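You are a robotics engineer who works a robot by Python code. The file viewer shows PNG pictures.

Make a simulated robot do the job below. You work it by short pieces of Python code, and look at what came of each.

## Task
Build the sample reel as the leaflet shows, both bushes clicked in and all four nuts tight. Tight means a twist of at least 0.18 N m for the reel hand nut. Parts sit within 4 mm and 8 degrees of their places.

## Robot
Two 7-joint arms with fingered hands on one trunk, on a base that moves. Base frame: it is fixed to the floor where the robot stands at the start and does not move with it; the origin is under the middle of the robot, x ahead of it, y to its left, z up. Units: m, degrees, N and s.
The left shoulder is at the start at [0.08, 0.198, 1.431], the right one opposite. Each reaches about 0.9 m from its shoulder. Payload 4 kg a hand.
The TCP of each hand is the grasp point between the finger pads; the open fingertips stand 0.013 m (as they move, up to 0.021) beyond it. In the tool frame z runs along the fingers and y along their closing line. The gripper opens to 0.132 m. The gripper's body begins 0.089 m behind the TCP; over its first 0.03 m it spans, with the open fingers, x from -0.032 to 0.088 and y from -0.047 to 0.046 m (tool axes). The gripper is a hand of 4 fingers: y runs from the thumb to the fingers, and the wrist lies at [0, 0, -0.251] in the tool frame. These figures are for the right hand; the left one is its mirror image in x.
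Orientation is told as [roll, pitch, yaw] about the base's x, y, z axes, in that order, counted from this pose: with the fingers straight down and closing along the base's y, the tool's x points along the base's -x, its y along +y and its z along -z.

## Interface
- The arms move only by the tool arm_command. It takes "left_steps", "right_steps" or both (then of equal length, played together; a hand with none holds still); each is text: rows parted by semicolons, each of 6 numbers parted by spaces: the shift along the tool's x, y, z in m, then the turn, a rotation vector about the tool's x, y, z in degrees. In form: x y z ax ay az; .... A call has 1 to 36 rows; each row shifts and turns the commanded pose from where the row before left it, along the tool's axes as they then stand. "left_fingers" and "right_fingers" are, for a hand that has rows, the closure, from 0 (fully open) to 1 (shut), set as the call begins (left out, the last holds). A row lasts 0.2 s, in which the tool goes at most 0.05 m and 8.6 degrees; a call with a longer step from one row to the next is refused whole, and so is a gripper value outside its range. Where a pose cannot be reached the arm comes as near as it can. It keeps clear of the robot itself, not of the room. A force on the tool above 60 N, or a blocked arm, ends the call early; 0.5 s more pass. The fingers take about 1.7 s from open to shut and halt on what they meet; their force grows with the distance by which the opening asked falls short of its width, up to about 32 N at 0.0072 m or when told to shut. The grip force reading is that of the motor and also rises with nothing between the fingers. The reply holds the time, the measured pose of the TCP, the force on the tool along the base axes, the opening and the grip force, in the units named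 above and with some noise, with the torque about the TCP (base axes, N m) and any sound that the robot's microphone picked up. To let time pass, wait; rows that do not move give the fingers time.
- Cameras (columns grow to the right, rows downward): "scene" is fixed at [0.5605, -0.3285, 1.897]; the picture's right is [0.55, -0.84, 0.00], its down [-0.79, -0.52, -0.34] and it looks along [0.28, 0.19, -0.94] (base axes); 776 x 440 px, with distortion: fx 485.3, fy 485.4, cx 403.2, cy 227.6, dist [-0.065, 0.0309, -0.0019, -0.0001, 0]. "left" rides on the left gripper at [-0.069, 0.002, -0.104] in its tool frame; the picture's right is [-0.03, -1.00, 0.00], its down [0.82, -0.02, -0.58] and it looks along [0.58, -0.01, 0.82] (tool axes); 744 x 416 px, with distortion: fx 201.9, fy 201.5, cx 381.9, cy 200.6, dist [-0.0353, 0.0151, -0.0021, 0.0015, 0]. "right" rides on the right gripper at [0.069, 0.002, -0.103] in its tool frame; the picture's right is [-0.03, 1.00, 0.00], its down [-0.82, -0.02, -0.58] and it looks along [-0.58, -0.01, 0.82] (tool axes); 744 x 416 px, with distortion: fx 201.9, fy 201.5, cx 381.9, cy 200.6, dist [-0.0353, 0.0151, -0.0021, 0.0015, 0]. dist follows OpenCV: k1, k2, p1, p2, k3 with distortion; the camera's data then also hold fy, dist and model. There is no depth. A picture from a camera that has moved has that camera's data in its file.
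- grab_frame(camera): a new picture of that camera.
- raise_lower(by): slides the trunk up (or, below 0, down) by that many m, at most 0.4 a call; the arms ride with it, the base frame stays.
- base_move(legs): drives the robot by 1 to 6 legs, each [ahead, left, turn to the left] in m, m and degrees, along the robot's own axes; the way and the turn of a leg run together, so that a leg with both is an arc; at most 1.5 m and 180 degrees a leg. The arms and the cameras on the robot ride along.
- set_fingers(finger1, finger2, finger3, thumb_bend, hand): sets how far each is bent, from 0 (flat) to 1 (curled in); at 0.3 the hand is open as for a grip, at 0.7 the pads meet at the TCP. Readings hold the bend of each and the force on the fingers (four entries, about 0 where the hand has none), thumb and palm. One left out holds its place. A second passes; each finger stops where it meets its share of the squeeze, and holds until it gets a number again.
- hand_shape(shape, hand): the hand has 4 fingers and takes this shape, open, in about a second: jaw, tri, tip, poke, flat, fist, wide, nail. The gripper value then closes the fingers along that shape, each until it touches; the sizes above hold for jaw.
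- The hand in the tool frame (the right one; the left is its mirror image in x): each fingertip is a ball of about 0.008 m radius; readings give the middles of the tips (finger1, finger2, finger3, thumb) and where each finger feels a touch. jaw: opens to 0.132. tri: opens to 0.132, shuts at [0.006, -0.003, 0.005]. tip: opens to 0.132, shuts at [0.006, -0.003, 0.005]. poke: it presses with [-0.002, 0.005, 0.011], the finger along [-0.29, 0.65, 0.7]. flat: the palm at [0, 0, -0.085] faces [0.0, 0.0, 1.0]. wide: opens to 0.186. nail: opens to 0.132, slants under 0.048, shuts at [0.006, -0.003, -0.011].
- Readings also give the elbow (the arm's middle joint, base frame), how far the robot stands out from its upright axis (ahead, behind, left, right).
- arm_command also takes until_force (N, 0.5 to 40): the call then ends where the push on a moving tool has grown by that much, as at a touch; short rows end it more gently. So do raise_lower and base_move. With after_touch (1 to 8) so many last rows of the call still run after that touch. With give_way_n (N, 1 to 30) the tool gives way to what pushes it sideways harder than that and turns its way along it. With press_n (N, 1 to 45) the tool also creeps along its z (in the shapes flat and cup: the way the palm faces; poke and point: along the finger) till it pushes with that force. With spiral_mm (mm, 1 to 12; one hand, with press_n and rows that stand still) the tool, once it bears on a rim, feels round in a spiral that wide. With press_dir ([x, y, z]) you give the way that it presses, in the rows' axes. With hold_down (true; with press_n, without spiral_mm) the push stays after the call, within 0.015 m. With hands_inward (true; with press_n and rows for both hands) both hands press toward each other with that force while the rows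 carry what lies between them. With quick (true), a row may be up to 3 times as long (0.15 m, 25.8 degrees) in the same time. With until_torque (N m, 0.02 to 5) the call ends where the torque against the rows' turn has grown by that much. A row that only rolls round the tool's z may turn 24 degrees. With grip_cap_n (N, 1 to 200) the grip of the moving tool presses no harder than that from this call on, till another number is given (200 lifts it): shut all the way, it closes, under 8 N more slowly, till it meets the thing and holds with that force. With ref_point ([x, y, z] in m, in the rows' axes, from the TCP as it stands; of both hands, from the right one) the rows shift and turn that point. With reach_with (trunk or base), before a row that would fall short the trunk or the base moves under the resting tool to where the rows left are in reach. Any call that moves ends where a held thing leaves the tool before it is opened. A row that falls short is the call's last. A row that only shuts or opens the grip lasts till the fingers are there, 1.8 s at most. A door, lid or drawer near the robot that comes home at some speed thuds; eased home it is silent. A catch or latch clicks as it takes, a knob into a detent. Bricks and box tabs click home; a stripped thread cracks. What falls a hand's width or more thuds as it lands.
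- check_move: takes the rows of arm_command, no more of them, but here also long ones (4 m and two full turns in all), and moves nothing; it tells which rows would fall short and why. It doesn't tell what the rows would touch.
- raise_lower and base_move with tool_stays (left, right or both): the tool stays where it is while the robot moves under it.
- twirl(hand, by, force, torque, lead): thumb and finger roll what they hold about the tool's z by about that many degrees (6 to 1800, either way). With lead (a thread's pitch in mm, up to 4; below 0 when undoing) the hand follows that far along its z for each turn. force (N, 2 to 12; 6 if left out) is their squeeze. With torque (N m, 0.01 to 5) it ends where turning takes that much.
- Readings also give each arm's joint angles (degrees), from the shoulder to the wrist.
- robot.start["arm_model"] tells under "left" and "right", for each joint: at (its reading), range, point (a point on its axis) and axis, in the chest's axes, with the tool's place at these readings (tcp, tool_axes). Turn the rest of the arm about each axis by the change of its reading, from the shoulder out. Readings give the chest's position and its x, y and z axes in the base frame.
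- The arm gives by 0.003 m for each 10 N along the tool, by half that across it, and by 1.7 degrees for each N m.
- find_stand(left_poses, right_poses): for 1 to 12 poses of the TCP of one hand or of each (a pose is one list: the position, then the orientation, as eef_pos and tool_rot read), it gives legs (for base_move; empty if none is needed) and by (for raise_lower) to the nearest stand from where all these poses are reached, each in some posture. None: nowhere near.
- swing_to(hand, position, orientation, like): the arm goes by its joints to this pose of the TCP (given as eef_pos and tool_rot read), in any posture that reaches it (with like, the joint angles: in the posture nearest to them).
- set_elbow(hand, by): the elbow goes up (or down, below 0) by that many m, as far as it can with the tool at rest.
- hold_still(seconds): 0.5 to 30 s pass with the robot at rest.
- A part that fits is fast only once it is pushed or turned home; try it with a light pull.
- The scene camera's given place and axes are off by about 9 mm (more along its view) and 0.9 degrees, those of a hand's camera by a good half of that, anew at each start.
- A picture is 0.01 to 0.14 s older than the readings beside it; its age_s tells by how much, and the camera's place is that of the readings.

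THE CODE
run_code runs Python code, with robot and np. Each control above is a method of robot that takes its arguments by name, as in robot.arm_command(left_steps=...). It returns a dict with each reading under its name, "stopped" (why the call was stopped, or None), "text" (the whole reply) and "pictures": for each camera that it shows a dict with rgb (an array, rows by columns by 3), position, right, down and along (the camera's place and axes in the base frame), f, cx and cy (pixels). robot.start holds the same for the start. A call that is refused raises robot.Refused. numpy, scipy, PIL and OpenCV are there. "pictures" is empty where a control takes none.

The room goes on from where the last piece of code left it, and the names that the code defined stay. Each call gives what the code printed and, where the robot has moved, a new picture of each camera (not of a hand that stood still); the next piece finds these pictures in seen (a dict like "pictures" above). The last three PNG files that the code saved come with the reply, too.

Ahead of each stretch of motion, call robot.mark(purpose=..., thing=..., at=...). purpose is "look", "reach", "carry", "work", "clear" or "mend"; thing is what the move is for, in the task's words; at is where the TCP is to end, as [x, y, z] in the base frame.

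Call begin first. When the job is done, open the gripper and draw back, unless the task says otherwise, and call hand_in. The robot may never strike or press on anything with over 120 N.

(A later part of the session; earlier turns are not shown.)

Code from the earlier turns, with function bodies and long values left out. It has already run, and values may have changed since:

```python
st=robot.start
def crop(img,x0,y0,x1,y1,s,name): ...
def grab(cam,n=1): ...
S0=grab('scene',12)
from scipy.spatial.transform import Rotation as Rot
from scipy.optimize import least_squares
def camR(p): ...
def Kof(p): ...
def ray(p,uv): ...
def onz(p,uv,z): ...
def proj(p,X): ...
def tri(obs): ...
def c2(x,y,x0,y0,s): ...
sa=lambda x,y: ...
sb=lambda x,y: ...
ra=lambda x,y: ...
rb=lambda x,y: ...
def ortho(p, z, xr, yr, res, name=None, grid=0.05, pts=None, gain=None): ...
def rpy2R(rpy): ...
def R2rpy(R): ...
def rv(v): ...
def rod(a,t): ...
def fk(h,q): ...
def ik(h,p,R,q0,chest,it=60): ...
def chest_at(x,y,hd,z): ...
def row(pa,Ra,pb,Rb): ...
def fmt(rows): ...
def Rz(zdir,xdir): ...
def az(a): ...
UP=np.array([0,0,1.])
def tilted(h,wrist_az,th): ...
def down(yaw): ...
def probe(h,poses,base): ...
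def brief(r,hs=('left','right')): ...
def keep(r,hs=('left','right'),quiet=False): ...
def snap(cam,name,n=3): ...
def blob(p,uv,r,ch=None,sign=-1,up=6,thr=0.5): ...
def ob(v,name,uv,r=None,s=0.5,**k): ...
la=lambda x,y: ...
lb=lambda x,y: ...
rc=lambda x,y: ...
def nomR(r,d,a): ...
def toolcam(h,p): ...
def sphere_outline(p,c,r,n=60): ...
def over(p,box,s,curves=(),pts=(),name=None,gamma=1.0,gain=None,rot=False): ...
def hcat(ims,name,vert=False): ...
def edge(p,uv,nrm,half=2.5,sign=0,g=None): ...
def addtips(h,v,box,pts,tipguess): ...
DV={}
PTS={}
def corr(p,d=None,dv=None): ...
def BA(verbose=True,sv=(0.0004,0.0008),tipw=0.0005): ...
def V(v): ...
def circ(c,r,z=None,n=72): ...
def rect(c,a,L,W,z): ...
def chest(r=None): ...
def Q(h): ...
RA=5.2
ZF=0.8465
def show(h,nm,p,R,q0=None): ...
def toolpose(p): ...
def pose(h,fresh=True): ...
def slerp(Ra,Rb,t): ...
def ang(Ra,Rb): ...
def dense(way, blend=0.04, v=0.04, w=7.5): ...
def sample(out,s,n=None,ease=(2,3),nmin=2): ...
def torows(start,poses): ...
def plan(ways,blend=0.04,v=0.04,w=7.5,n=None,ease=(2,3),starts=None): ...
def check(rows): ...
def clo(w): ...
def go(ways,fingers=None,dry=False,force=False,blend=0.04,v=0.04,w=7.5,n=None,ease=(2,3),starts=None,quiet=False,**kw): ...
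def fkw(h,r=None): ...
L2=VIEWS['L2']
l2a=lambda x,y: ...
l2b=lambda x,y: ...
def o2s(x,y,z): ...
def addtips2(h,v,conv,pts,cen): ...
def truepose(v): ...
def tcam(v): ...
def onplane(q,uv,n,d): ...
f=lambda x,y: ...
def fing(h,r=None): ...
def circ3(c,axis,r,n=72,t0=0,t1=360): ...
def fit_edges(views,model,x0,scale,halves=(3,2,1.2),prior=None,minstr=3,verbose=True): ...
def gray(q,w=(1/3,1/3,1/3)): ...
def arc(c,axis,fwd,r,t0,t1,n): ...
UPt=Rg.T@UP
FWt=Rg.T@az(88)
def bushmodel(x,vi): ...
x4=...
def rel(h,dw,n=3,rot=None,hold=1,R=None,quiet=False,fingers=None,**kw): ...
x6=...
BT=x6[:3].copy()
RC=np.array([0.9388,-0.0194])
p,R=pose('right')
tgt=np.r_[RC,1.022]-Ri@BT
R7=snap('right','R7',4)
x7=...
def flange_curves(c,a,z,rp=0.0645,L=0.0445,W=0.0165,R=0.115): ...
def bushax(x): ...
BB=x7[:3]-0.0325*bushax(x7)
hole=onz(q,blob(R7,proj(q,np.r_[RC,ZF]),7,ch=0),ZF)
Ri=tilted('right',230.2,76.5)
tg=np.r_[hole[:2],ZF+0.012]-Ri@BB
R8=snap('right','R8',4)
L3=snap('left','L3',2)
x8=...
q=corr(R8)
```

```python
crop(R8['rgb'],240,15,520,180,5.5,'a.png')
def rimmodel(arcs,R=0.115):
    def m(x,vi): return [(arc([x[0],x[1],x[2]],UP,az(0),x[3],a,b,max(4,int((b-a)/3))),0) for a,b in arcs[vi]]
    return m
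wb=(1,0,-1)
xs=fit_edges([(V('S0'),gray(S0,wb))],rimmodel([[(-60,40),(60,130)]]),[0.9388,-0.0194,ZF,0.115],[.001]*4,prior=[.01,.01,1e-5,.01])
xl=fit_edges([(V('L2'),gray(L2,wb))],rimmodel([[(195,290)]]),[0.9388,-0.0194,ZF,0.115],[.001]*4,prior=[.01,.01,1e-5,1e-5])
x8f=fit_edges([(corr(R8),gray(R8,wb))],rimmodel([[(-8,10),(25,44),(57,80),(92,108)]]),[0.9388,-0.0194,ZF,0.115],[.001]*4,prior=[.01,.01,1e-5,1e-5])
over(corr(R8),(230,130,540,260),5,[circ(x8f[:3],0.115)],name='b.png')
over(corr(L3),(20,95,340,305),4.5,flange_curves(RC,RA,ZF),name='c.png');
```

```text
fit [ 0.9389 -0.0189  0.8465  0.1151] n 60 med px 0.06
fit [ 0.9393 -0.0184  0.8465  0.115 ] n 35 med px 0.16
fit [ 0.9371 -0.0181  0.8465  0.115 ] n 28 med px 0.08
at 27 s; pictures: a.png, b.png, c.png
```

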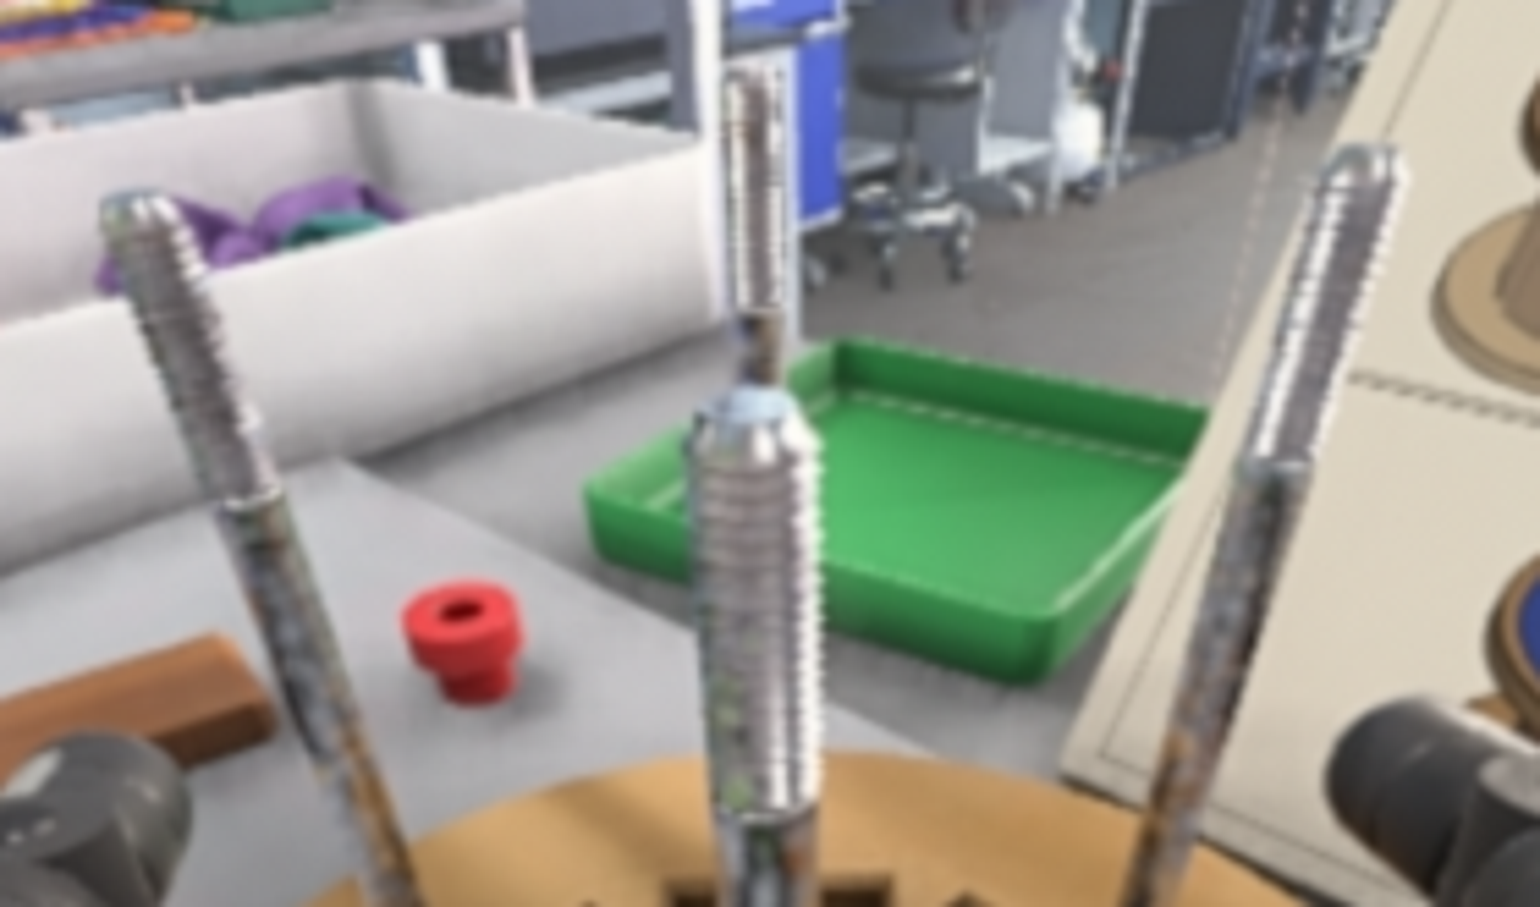

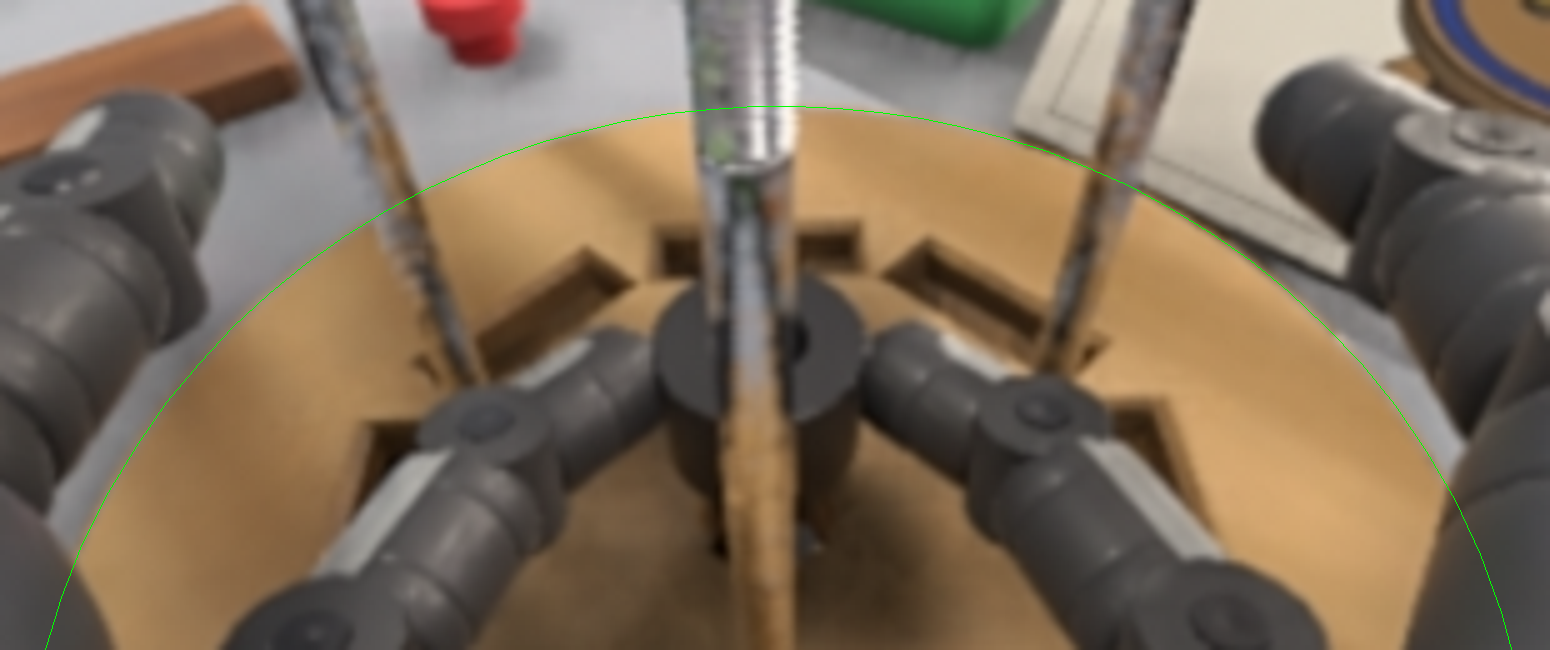

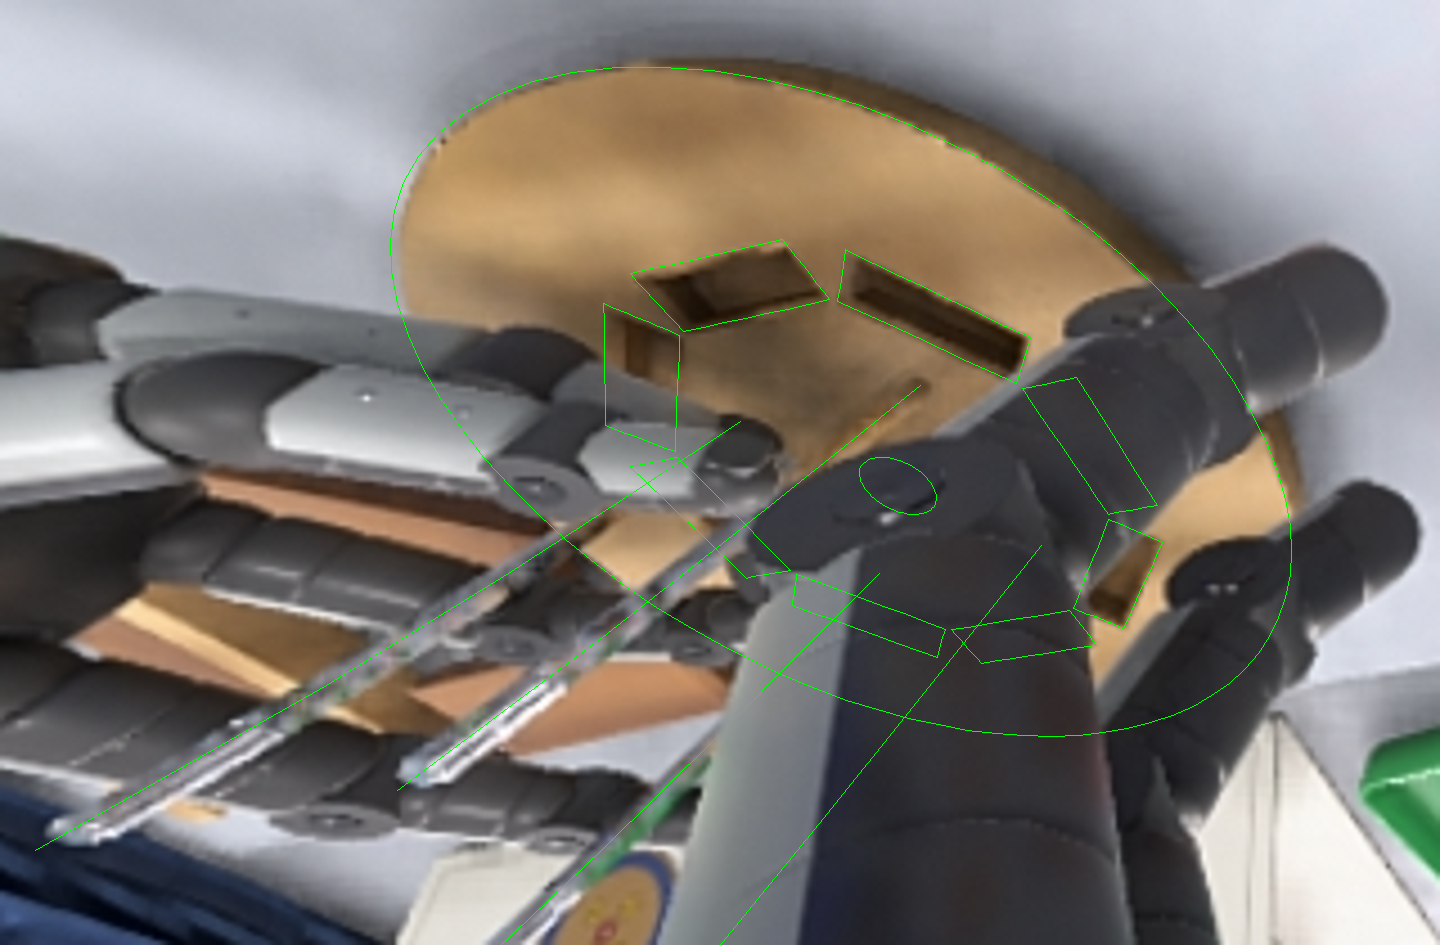

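```python
f5=lambda x,y:c2(x,y,240,15,5.5); f6=lambda x,y:c2(x,y,260,150,6); fb=lambda x,y:c2(x,y,230,130,5)
def reelpt(x,kind,k,s=0,t=0):
    c=np.array(x[:3]); a=x[3]
    if kind=='tip': return c+x[4]*az(a+45+90*k)+[0,0,x[5]]
    if kind=='thr': return c+x[4]*az(a+45+90*k)+[0,0,x[6]]
    if kind=='rod': return c+x[4]*az(a+45+90*k)
    if kind=='pk': return c+(x[7]+s*x[9]/2)*az(a+45*k)+t*x[8]/2*az(a+45*k+90)
o8=[(('tip',2),f5(753,403)),(('tip',1),f5(130,200)),(('tip',3),f5(1370,153)),(('tip',0),f5(750,70)),(('thr',1),f5(250,497)),(('thr',3),f5(1276,460)),(('thr',0),f5(755,308)),(('rod',2),f6(743,803)),
 (('pk',1,1,1),fb(653,228)),(('pk',1,1,-1),fb(862,222)),(('pk',2,1,-1),fb(585,246)),(('pk',2,-1,-1),fb(638,284)),(('pk',0,1,1),fb(928,236)),(('pk',0,-1,1),fb(880,275)),(('pk',5,-1,1),f6(955,926)),(('pk',5,1,1),f6(978,1106)),(('pk',6,-1,-1),f6(976,922)),(('pk',7,1,1),fb(1168,398))]
o2=[(('tip',2),l2a(80,1022)),(('tip',1),l2a(503,952)),(('rod',2),l2a(905,522)),(('rod',1),l2a(1122,476)),(('pk',4,1,1),l2a(780,343)),(('pk',4,1,-1),l2a(958,297)),(('pk',4,-1,-1),l2a(1017,375)),(('pk',4,-1,1),l2a(838,412)),(('pk',3,1,1),l2a(1037,310)),(('pk',3,-1,1),l2a(1027,377)),(('pk',3,1,-1),l2a(1258,413)),(('pk',5,1,-1),l2a(745,382)),(('pk',5,1,1),l2a(748,527))]
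def f(y,det=False):
    out=[]
    for q,o,pz in ((corr(R8),o8,y[:4]),(V('L2'),o2,y[4:8])):
        x=np.r_[pz,y[8:]]; e=np.array([proj(q,reelpt(x,*k))-u for k,u in o]); out.append(e.ravel()/0.5)
        if det: print(np.round(e,1).tolist())
    out.append([(y[2]-ZF)/0.001,(y[6]-ZF)/0.001])
    return np.concatenate(out)
s=least_squares(f,np.r_[RC,ZF,RA,RC,ZF,RA,0.0412,0.127,0.099,0.0645,0.0445,0.0165],x_scale=[.001,.001,.001,1]*2+[.001]*6,loss='soft_l1'); y=s.x; f(y,True); print(y)
DIM=y[8:].copy()
p,R=toolpose(R8); BB=x7[:3]-0.0325*bushax(0.5*(x7+x8)); print('stem bottom',p+R@BB,'axis',R@bushax(x7))
```

```text
[[-0.6, 1.0], [0.4, -0.1], [0.1, -0.6], [-0.5, -1.0], [-0.9, 0.3], [0.5, -0.2], [0.2, 0.3], [1.2, -0.8], [0.5, 0.0], [-0.3, -0.3], [0.6, 0.6], [0.4, 0.4], [0.2, 0.1], [-0.2, 0.5], [0.1, 0.4], [0.1, -0.3], [-0.1, -0.6], [-0.6, -0.2]]
[[0.5, 1.9], [0.9, 1.4], [0.5, -0.3], [0.8, -0.4], [-1.0, -0.3], [-0.3, 0.3], [-0.6, -0.5], [0.3, -0.1], [-0.4, 0.2], [-0.2, -0.6], [-0.2, 0.5], [-0.6, -0.6], [-0.4, -0.3]]
[ 0.9371 -0.019   0.8468  5.8634  0.939  -0.0199  0.8463  5.7067  0.0412  0.1262  0.1064  0.0643  0.0438  0.0165]
stem bottom [ 0.9372 -0.0182  0.8573] axis [ 0.0178 -0.0041  0.9998]
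at 27 s; pictures: none, as the robot has not moved
```

```python
robot.mark(purpose='work',thing='the dark bush, pressed into the base flange',at=[0.9326,-0.0245,0.880])
r=rel('right',[0,-0.0004,-0.0265],n=9,hold=0,until_force=8); fing('right'); print(pose('right')[0])
R9=snap('right','R9',3); over(corr(R9),(300,150,470,300),7,flange_curves(RC,RA,ZF)[:2]+[circ(np.r_[RC,ZF+0.019],0.0144)],gamma=0.7,name='a.png');
```

```text
t=29.0 stopped: None
  R [0.9357, -0.0246, 0.8798] [-0.4, 77.0, -130.3] F [1.5, 1.1, 3.6] M [0.03, -0.04, -0.05] w 0.1191 g 5.7 q [-8.4, 5.9, 7.8, 49.6, 115.5, -43.1, -16.1]
  * right_touch : [None, [-0.0187, 0.0147, 0.0083], [-0.0182, -0.0148, 0.0097], None]
  * right joints allow a turn about the tool's z of : [210.0, -150.0]
  * heard : snap
  tips [[0.0178, 0.0644, 0.0063], [-0.0177, 0.0185, 0.0088], [-0.0175, -0.0197, 0.0085], [0.0185, -0.0692, 0.0055]] bend [0.35, 0.62, 0.62, 0.36] ff [0.0, 5.8, 5.3, 0.0, 0.2, 0.0]
[ 0.9333 -0.0239  0.8801]
at 29 s; pictures: scene, right, a.png
```

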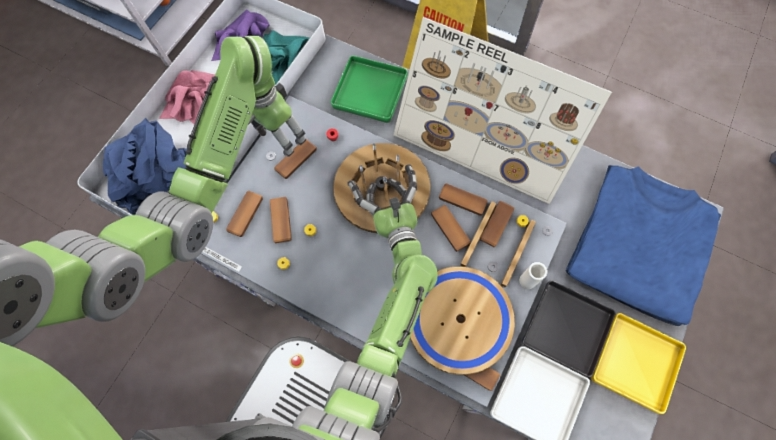

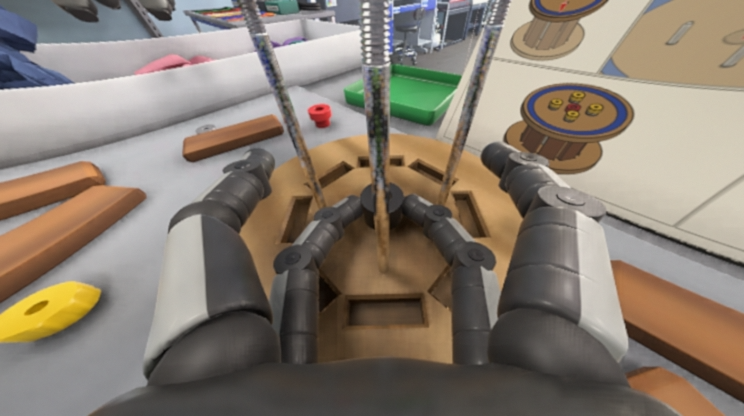

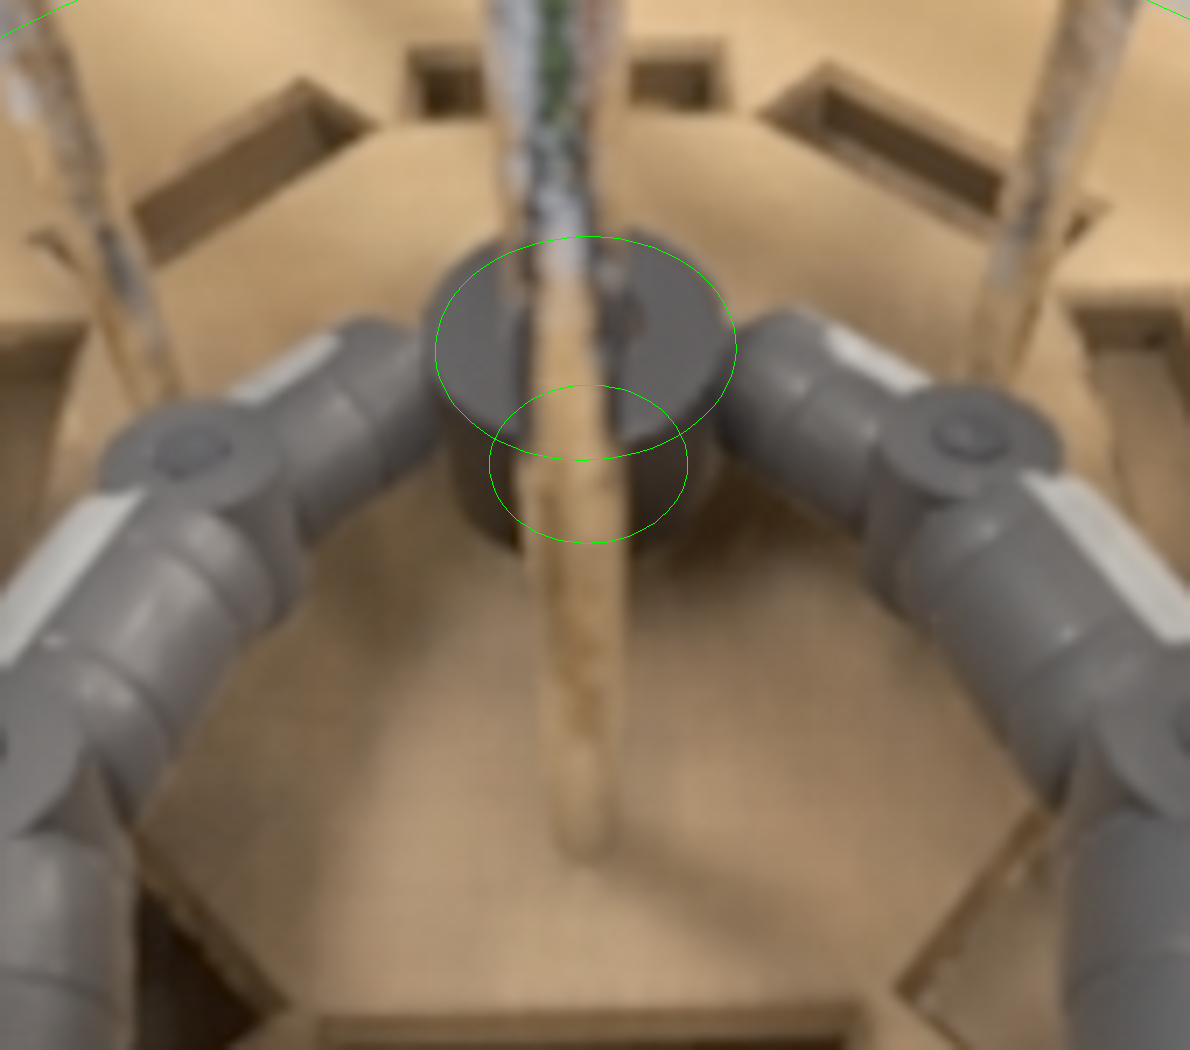

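```python
robot.mark(purpose='work',thing='the dark bush, checked by a light pull',at=[0.9333,-0.024,0.883])
r=rel('right',[0,0,0.0045],n=2,hold=3); fing('right'); print(pose('right')[0])
R10=snap('right','R10',3)
hcat([over(corr(v),(330,160,440,260),7,gamma=0.7) for v in (R9,R10)],'a.png');
```

```text
t=30.1 stopped: None
  R [0.9347, -0.0241, 0.8798] [-0.9, 76.7, -130.8] F [0.7, 1.4, -1.3] M [0.0, 0.0, 0.02] w 0.1191 g 4.8 q [-8.4, 5.1, 8.6, 50.3, 114.2, -42.9, -14.7]
  * left_mean force : [0.46, 0.01, 0.08]
  * right_mean force : [0.21, 0.43, -1.19]
  * right_touch : [None, [-0.0188, 0.0141, 0.0094], [-0.0184, -0.0144, 0.01], None]
  * right joints allow a turn about the tool's z of : [200.0, -160.0]
  tips [[0.0178, 0.0644, 0.0063], [-0.0173, 0.0195, 0.0083], [-0.0175, -0.0197, 0.0085], [0.0185, -0.0692, 0.0055]] bend [0.35, 0.62, 0.61, 0.36] ff [0.0, 5.1, 5.4, 0.0, 0.0, 0.1]
[ 0.9331 -0.0248  0.8813]
at 30 s; pictures: scene, a.png
```

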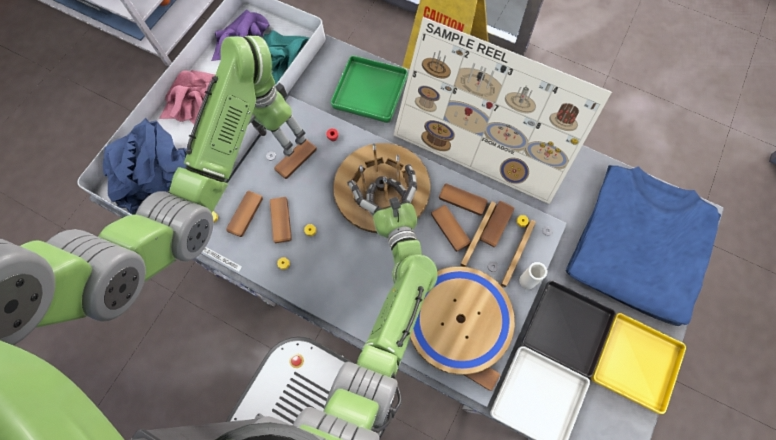

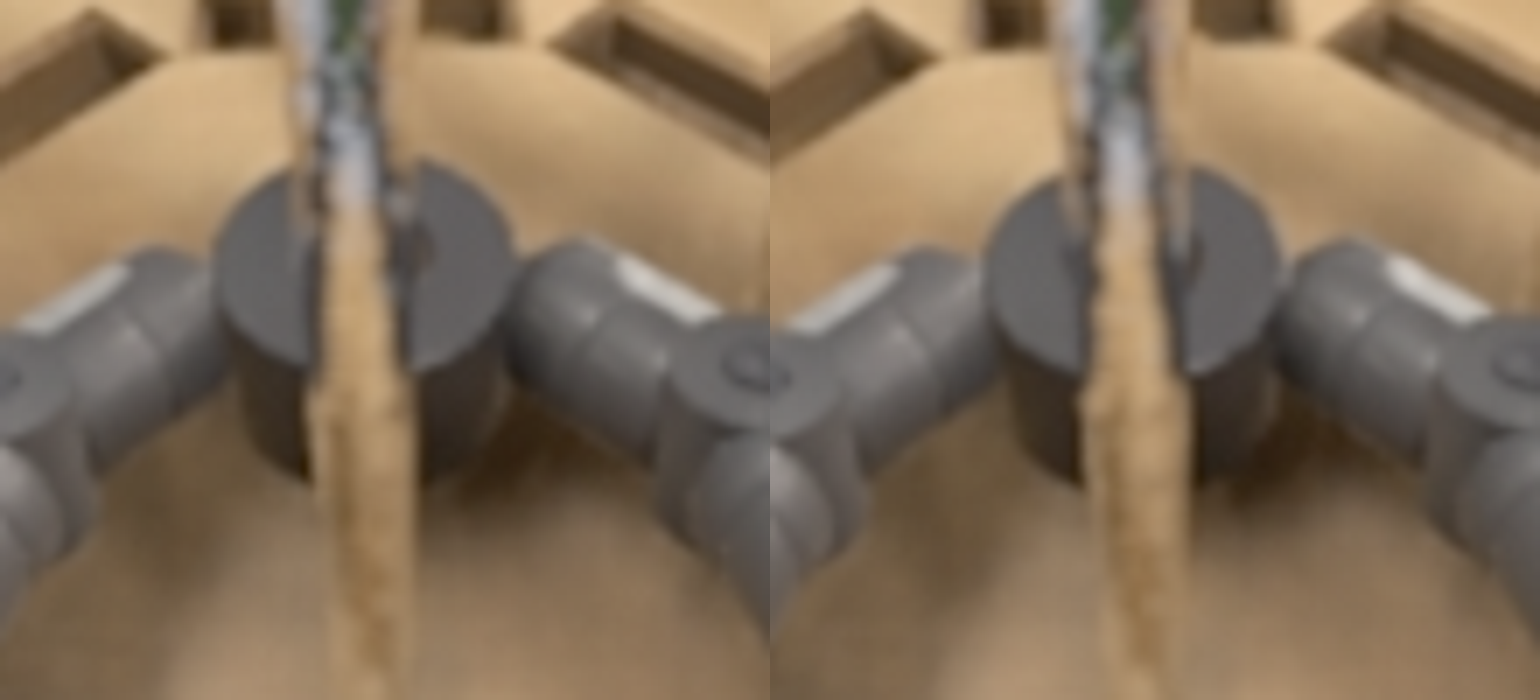

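```python
r=rel('right',[0,0,0.0028],n=2,hold=3); fing('right'); print(pose('right')[0])
R11=snap('right','R11',3)
hcat([over(corr(v),(330,160,440,260),7,gamma=0.7) for v in (R10,R11)],'a.png');
```

```text
t=31.2 stopped: None
  R [0.9338, -0.024, 0.8832] [-1.0, 76.6, -130.8] F [-0.5, 0.3, -5.5] M [-0.02, 0.01, 0.03] w 0.1191 g 5.7 q [-8.4, 4.3, 9.3, 51.1, 113.1, -42.6, -13.5]
  * left_mean force : [-0.5, -0.09, -0.06]
  * right_mean force : [0.01, -0.11, -5.59]
  * right_touch : [None, [-0.0194, 0.0137, 0.0087], [-0.0188, -0.0138, 0.0099], None]
  * right joints allow a turn about the tool's z of : [200.0, -160.0]
  tips [[0.0178, 0.0644, 0.0063], [-0.0173, 0.0195, 0.0083], [-0.0175, -0.0197, 0.0085], [0.0185, -0.0692, 0.0055]] bend [0.35, 0.62, 0.61, 0.36] ff [0.0, 5.3, 5.2, 0.0, 0.0, 0.0]
[ 0.9335 -0.0253  0.8854]
at 31 s; pictures: scene, a.png
```

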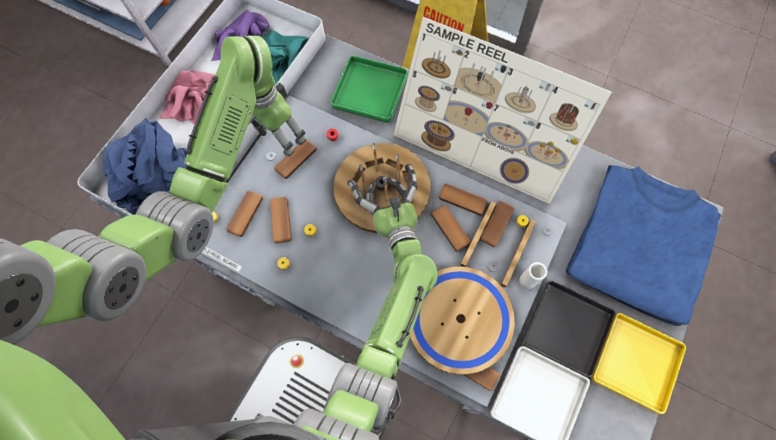

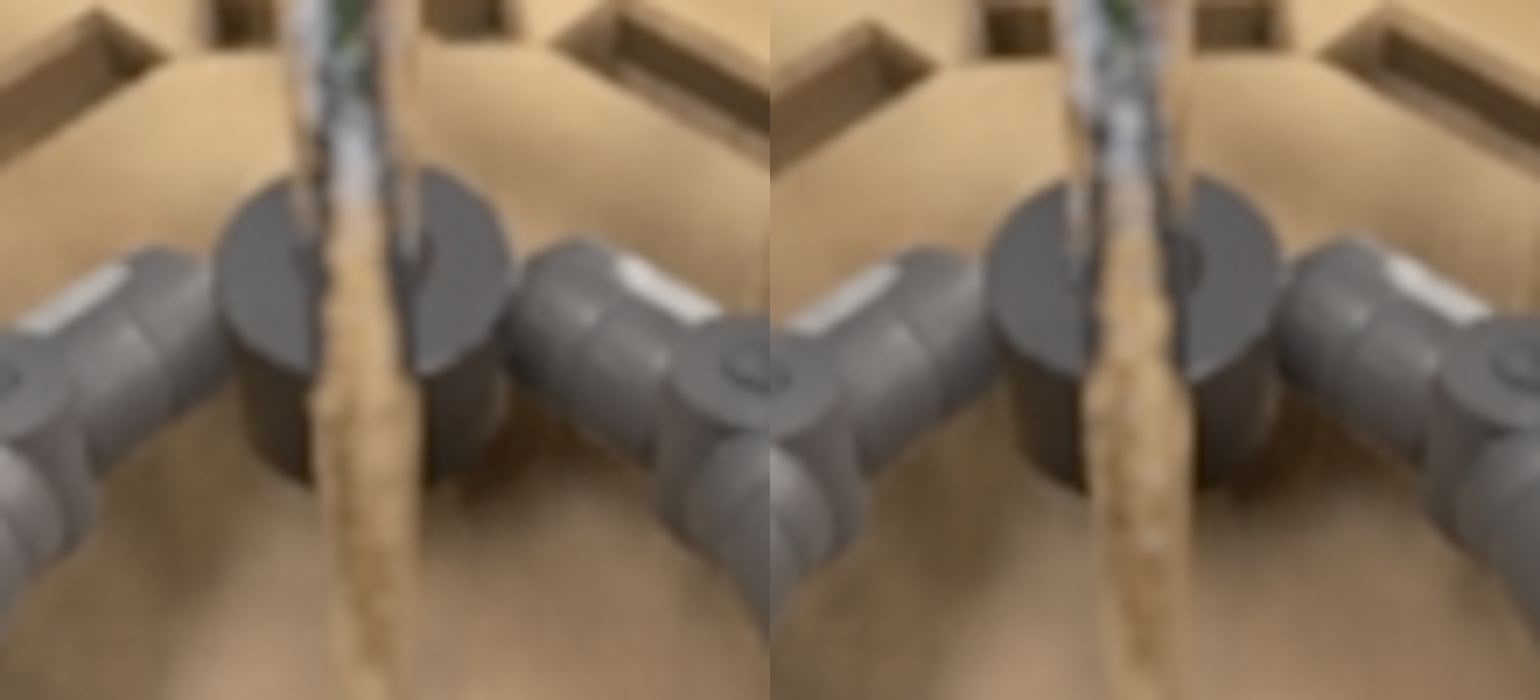

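```python
robot.mark(purpose='clear',thing='the dark bush',at=[0.885,-0.083,0.93])
r=rel('right',[0,0,-0.0036],n=2,hold=0)
r=keep(robot.set_fingers(hand='right',finger2=0.585,finger3=0.585),hs=('right',)); fing('right')
R12=snap('right','R12',2); over(corr(R12),(300,150,470,300),6,gamma=0.7,name='a.png');
```

```text
t=31.9 stopped: None
  R [0.9344, -0.0246, 0.8803] [-0.8, 76.6, -130.7] F [-1.0, -1.8, -3.5] M [-0.04, 0.01, -0.03] w 0.1191 g 5.0 q [-8.4, 5.0, 8.6, 50.5, 114.2, -42.8, -14.8]
  * right_touch : [None, [-0.0198, 0.0143, 0.0092], [-0.0181, -0.0149, 0.0098], None]
  * right joints allow a turn about the tool's z of : [200.0, -160.0]
t=33.0 stopped: None
  R [0.9329, -0.0229, 0.8815] [-0.8, 76.6, -130.7] F [-0.6, 0.8, 0.6] M [-0.02, 0.02, 0.01] w 0.126 g 0.1 q [-8.4, 4.9, 8.6, 50.5, 114.2, -42.8, -14.7]
  * left_mean force : [0.04, 0.15, 0.11]
  * right_mean force : [0.17, -0.45, -0.81]
  tips [[0.0189, 0.0684, 0.0057], [-0.0175, 0.0265, 0.0062], [-0.0182, -0.0267, 0.0057], [0.0181, -0.072, 0.0049]] bend [0.33, 0.58, 0.58, 0.35] ff [0.1, 0.0, 0.0, 0.0, 0.0, 0.1]
at 33 s; pictures: scene, right, a.png
```

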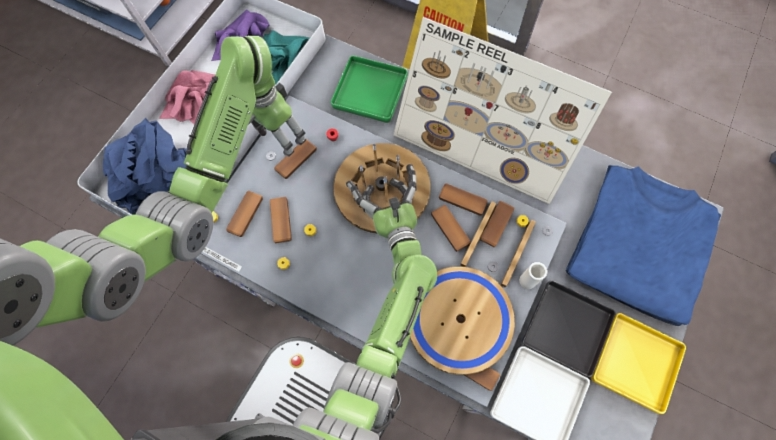

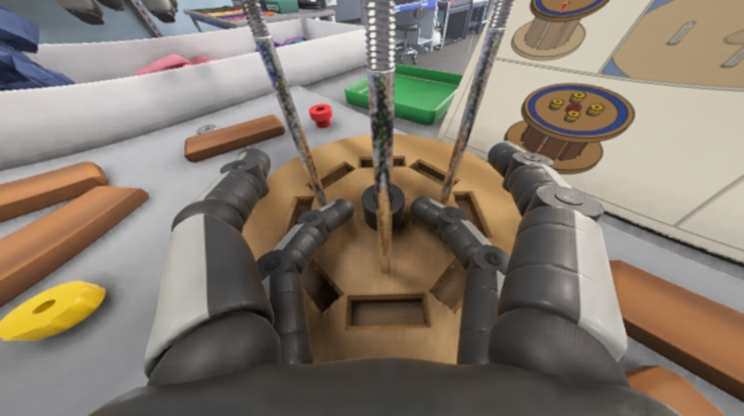

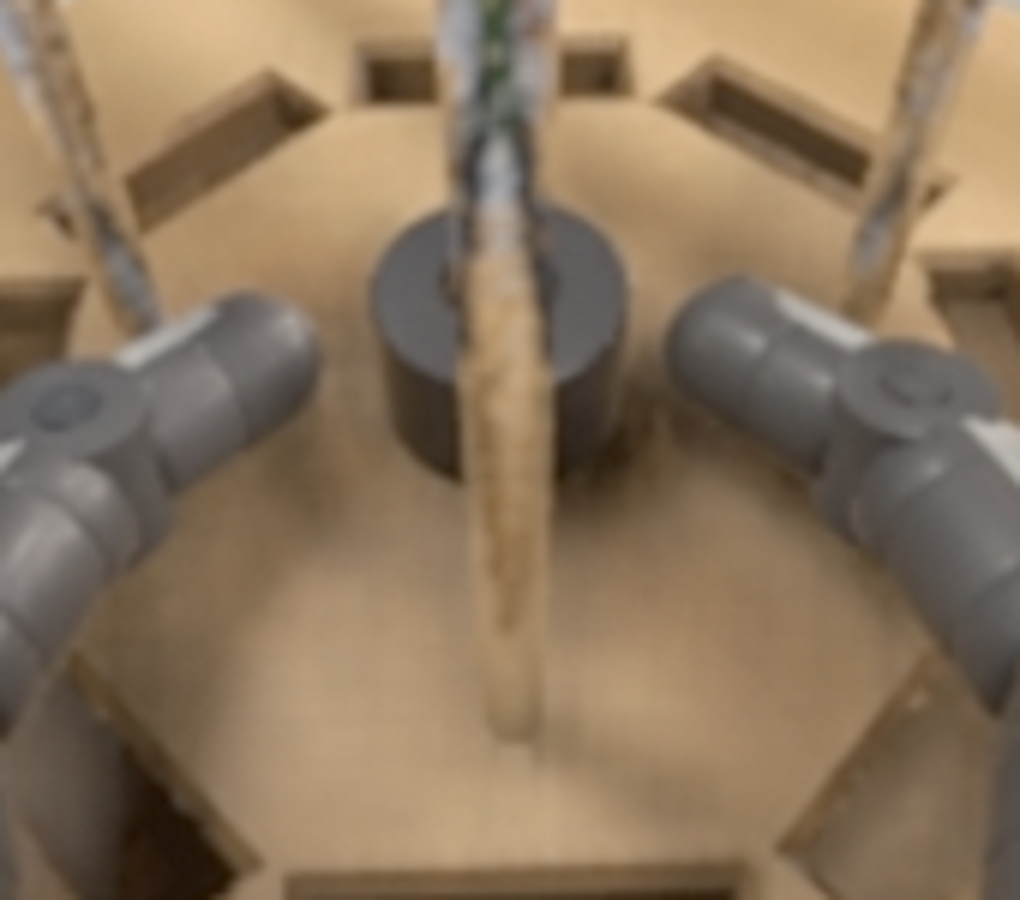

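```python
p,R=pose('right'); RA=5.8; YT=RA+45-180
robot.mark(purpose='reach',thing='the white tube',at=[0.9306,-0.4225,0.913])
r=go({'right':[(p+0.085*az(230)+[0,0,0.05],R),((0.89,-0.25,0.985),tilted('right',230.8,35)),((0.9306,-0.4225,0.97),down(YT))]},blend=[0.03,0.08],ease=(2,4))
R13=snap('right','R13',4)
```

```text
t=36.8 stopped: None
  R [0.9343, -0.422, 0.9684] [0.2, -0.1, -129.3] F [-0.6, 0.4, -0.8] M [0.01, 0.02, -0.01] w 0.126 g 0.0 q [19.6, 14.7, 43.6, 41.2, 42.8, -123.3, 67.3]
  * right joints allow a turn about the tool's z of : [110.0, -240.0]
    right rows 16 at [ 0.9341 -0.4241  0.9721] miss mm [ 3.5 -1.6  2.1] deg [-0.15  0.02  0.01] reading-cam [ 0.2  2.1 -3.7]
at 37 s; pictures: scene, right
```

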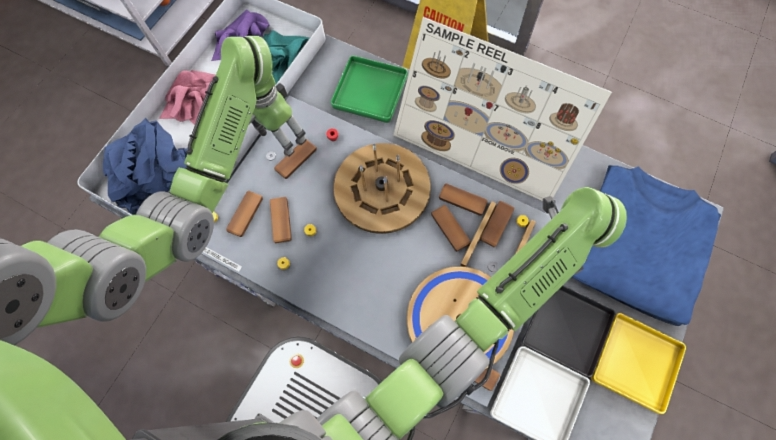

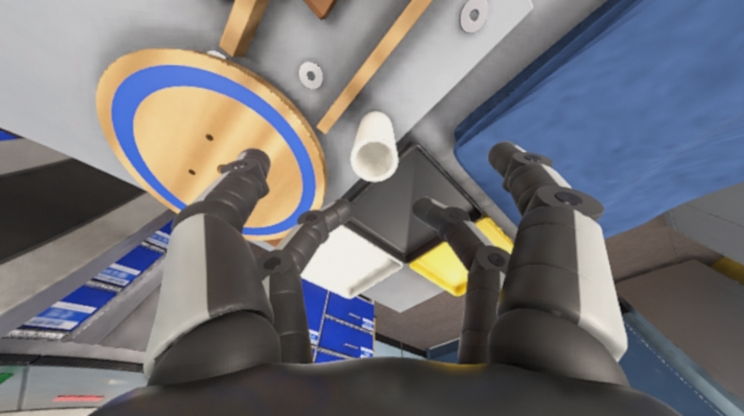

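```python
q=corr(R13)
ob('R13','wM',(311.5,76),4,0.4); ob('R13','wR',(474,16),4.5,0.5); ob('R13','h1',(209,137),3.5,0.3,ch=0); ob('R13','h4',(191.5,172),3,0.3,ch=0)
def tubemodel(x,vi): return [(arc(x[:3],UP,az(230),x[3],-120,120,24),0),(arc(x[:3],UP,az(230),x[4],0,360,30),0)]
c0=onz(q,(375.5,161),0.9185)
xt=fit_edges([(q,gray(R13))],tubemodel,np.r_[c0,0.020,0.0152],[.001]*5,halves=(2,1.5,1),prior=[.01,.01,1e-5,.002,.002])
ob('R13','tubetop',proj(q,xt[:3]),None,0.3)
BA(False,sv=(0.001,0.0017)); print(PTS['tubetop'],PTS['wM'],PTS['wR'],PTS['h1'],DV['R13'][:3]*1000,np.degrees(DV['R13'][3:]))
t=PTS['tubetop']; over(V('R13'),(190,0,500,200),5,[circ(t,0.02),circ(t,0.0152),circ(t,0.02,0.8305)],name='a.png');
```

```text
fit [ 0.9272 -0.424   0.9185  0.0201  0.015 ] n 57 med px 0.22
cost 28.588777428715595 n 249 rt 0.007941546369516793
scene [-0.3902 -2.5511 -0.0971] [-0.1632  0.0721  0.1037] sd [3.7889 4.0381 1.7641] [0.2102 0.1931 0.0931]
left [ 0.9887 -1.8453  3.9979] [-0.3144  0.1791  0.6888] sd [0.3511 0.4854 0.4498] [0.1994 0.1242 0.091 ]
right [-0.4617  2.4062  4.02  ] [-0.2503  0.3836  0.1311] sd [0.3181 0.3575 0.4336] [0.1075 0.0861 0.085 ]
[ 0.9292 -0.4224  0.92  ] [ 0.9147 -0.3396  0.8343] [ 1.0603 -0.4039  0.8342] [ 0.7951 -0.3077  0.86  ] [ 0.1642 -1.6582  1.1575] [ 0.0332  0.0937 -0.0484]
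at 37 s; pictures: a.png
```

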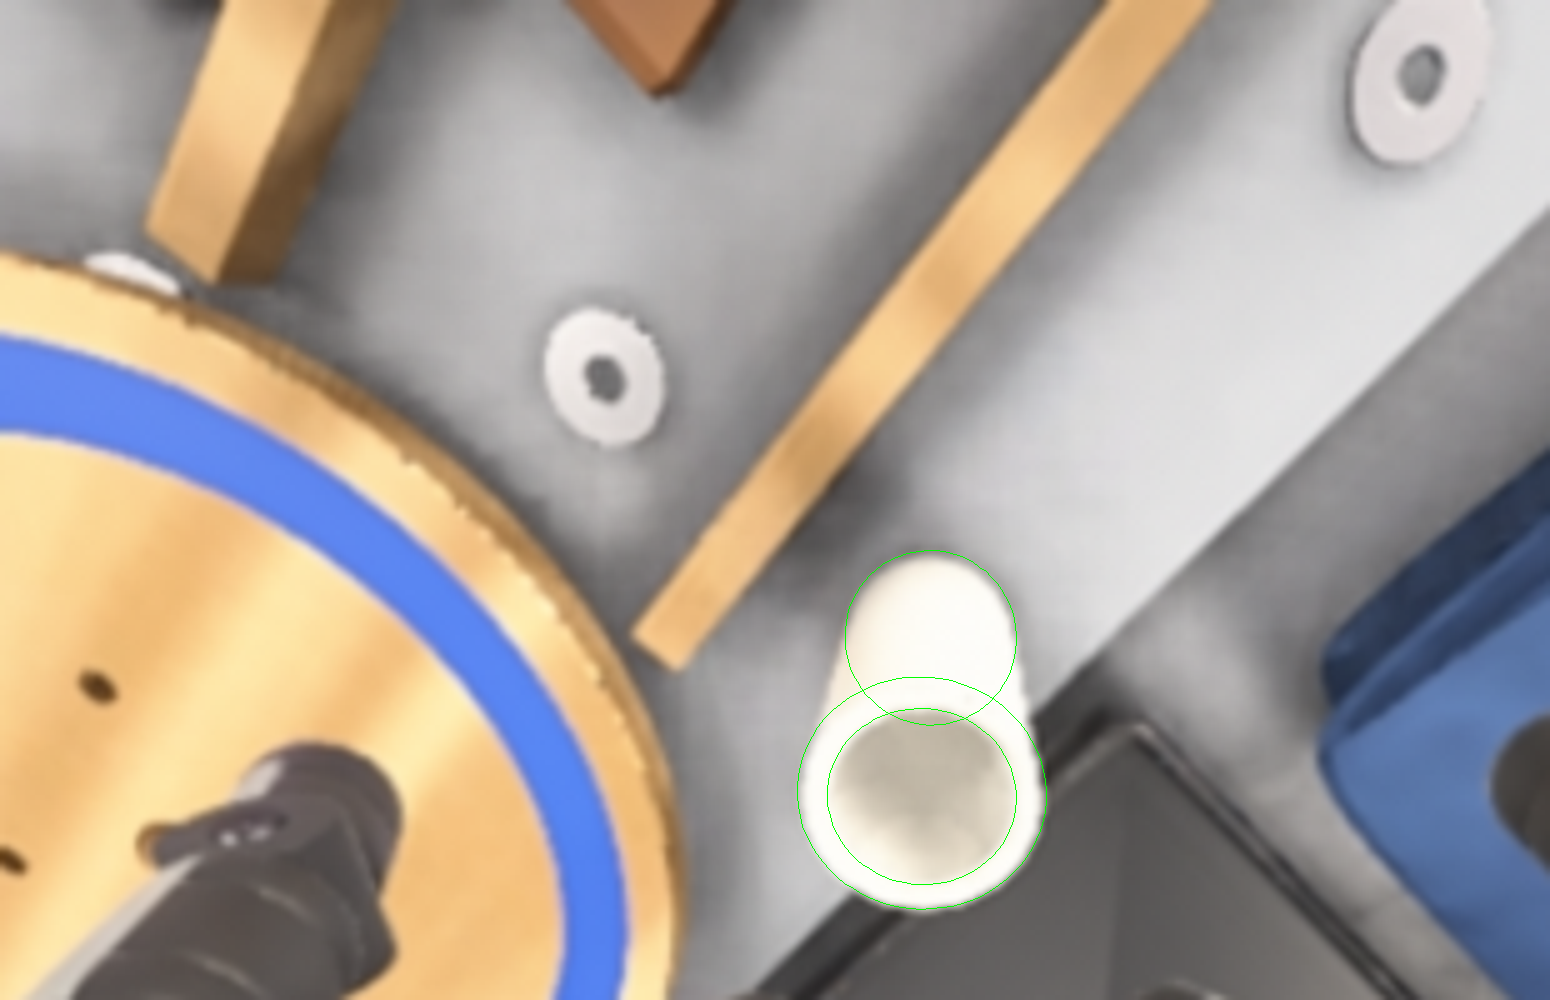

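```python
def go(ways,fingers=None,dry=False,force=False,blend=0.04,v=0.04,w=7.5,n=None,ease=(2,3),starts=None,quiet=False,hold=0,pre=0,**kw):
    rows=plan(ways,blend,v,w,n,ease,starts)
    rows={h:[np.zeros(6)]*pre+r+[np.zeros(6)]*hold for h,r in rows.items()}; N=len(next(iter(rows.values())))
    if N>36: raise Exception('too many rows %d'%N)
    t=check(rows)
    if dry or ('fall short' in t and not force):
        print('rows',N,t)
        if not dry: raise Exception('not run')
        return rows
    a={h+'_steps':fmt(r) for h,r in rows.items()}
    for h,c in (fingers or {}).items(): a[h+'_fingers']=c
    r=keep(robot.arm_command(**a,**kw),hs=tuple(ways),quiet=quiet)
    for h in ways:
        p,R=pose(h); tp,tR=ways[h][-1]
        if not quiet: print('   ',h,'rows',N,'at',p,'miss mm',np.round((p-tp)*1000,1),'deg',np.round(np.degrees(Rot.from_matrix(R@tR.T).as_rotvec()),2),'reading-cam',np.round((r[h+'_eef_pos']-p)*1000,1))
    return r
def brief(r,hs=('left','right')):
    print('t=%.1f'%r.get('clock',-1),'stopped:',r['stopped'])
    for h in hs:
        if h+'_eef_pos' in r:
            print(' ',h[0].upper(),r[h+'_eef_pos'],r[h+'_tool_rot'],'F',r[h+'_contact_force'],'M',r[h+'_moment'],'w',r[h+'_grip_width'],'g',r[h+'_gripper_force'],'q',r[h+'_joint angles'],'chest z',r['chest position'][2])
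    known={'stopped','text','pictures'}|set(st.keys())
    for k in r:
        if k in known or 'joints allow' in k or (k.startswith('left_') and 'left' not in hs) or (k.startswith('right_') and 'right' not in hs): continue
        print('  *',k,':',r[k])
def grip(h,c=1.0,rows=1,**kw):
    r=keep(robot.arm_command(**{h+'_steps':fmt([np.zeros(6)]*rows),h+'_fingers':c},**kw),hs=(h,)); fing(h); return r
s0=truepose('R13'); tg=np.r_[t[:2],t[2]-0.007]
r=go({'right':[(tg+[0,0,0.03],down(YT)),(tg,down(YT))]},fingers={'right':clo(0.054)},starts={'right':s0},v=0.016,hold=1); fing('right')
R14=snap('right','R14',3); qt=tcam('R14')
def tubet(x,vi): return [(arc(x[:3],[0,0,1],[-1,0,0],0.0201,-60,60,14),0),(arc(x[:3],[0,0,1],[-1,0,0],0.015,0,360,30),0)]
xt=fit_edges([(qt,gray(R14))],tubet,[0,0,-0.007],[.001]*3,halves=(5,3,1.5,1),prior=[.01,.01,.01])
over(qt,(300,110,470,260),5,[c for c,s in tubet(xt,0)],name='a.png');
```

```text
t=39.0 stopped: None
  R [0.9279, -0.4194, 0.9118] [0.2, 0.0, -129.3] F [-0.7, 0.1, -0.5] M [0.01, 0.02, 0.03] w 0.0532 g 0.1 q [19.4, 15.2, 36.3, 40.9, 36.8, -112.5, 61.4] chest z 1.4276
    right rows 8 at [ 0.9279 -0.4182  0.9146] miss mm [-1.3  4.2  1.6] deg [-0.15  0.08 -0.01] reading-cam [ 0.  -1.2 -2.8]
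  tips [[0.018, 0.0343, 0.0058], [-0.0177, 0.035, 0.0053], [-0.0181, -0.0349, 0.005], [0.0183, -0.0347, 0.0049]] bend [0.54, 0.54, 0.54, 0.54] ff [0.1, 0.0, 0.0, 0.1, 0.0, 0.1]
fit [-0.0014  0.0011 -0.0058] n 45 med px 0.21
at 39 s; pictures: scene, right, a.png
```

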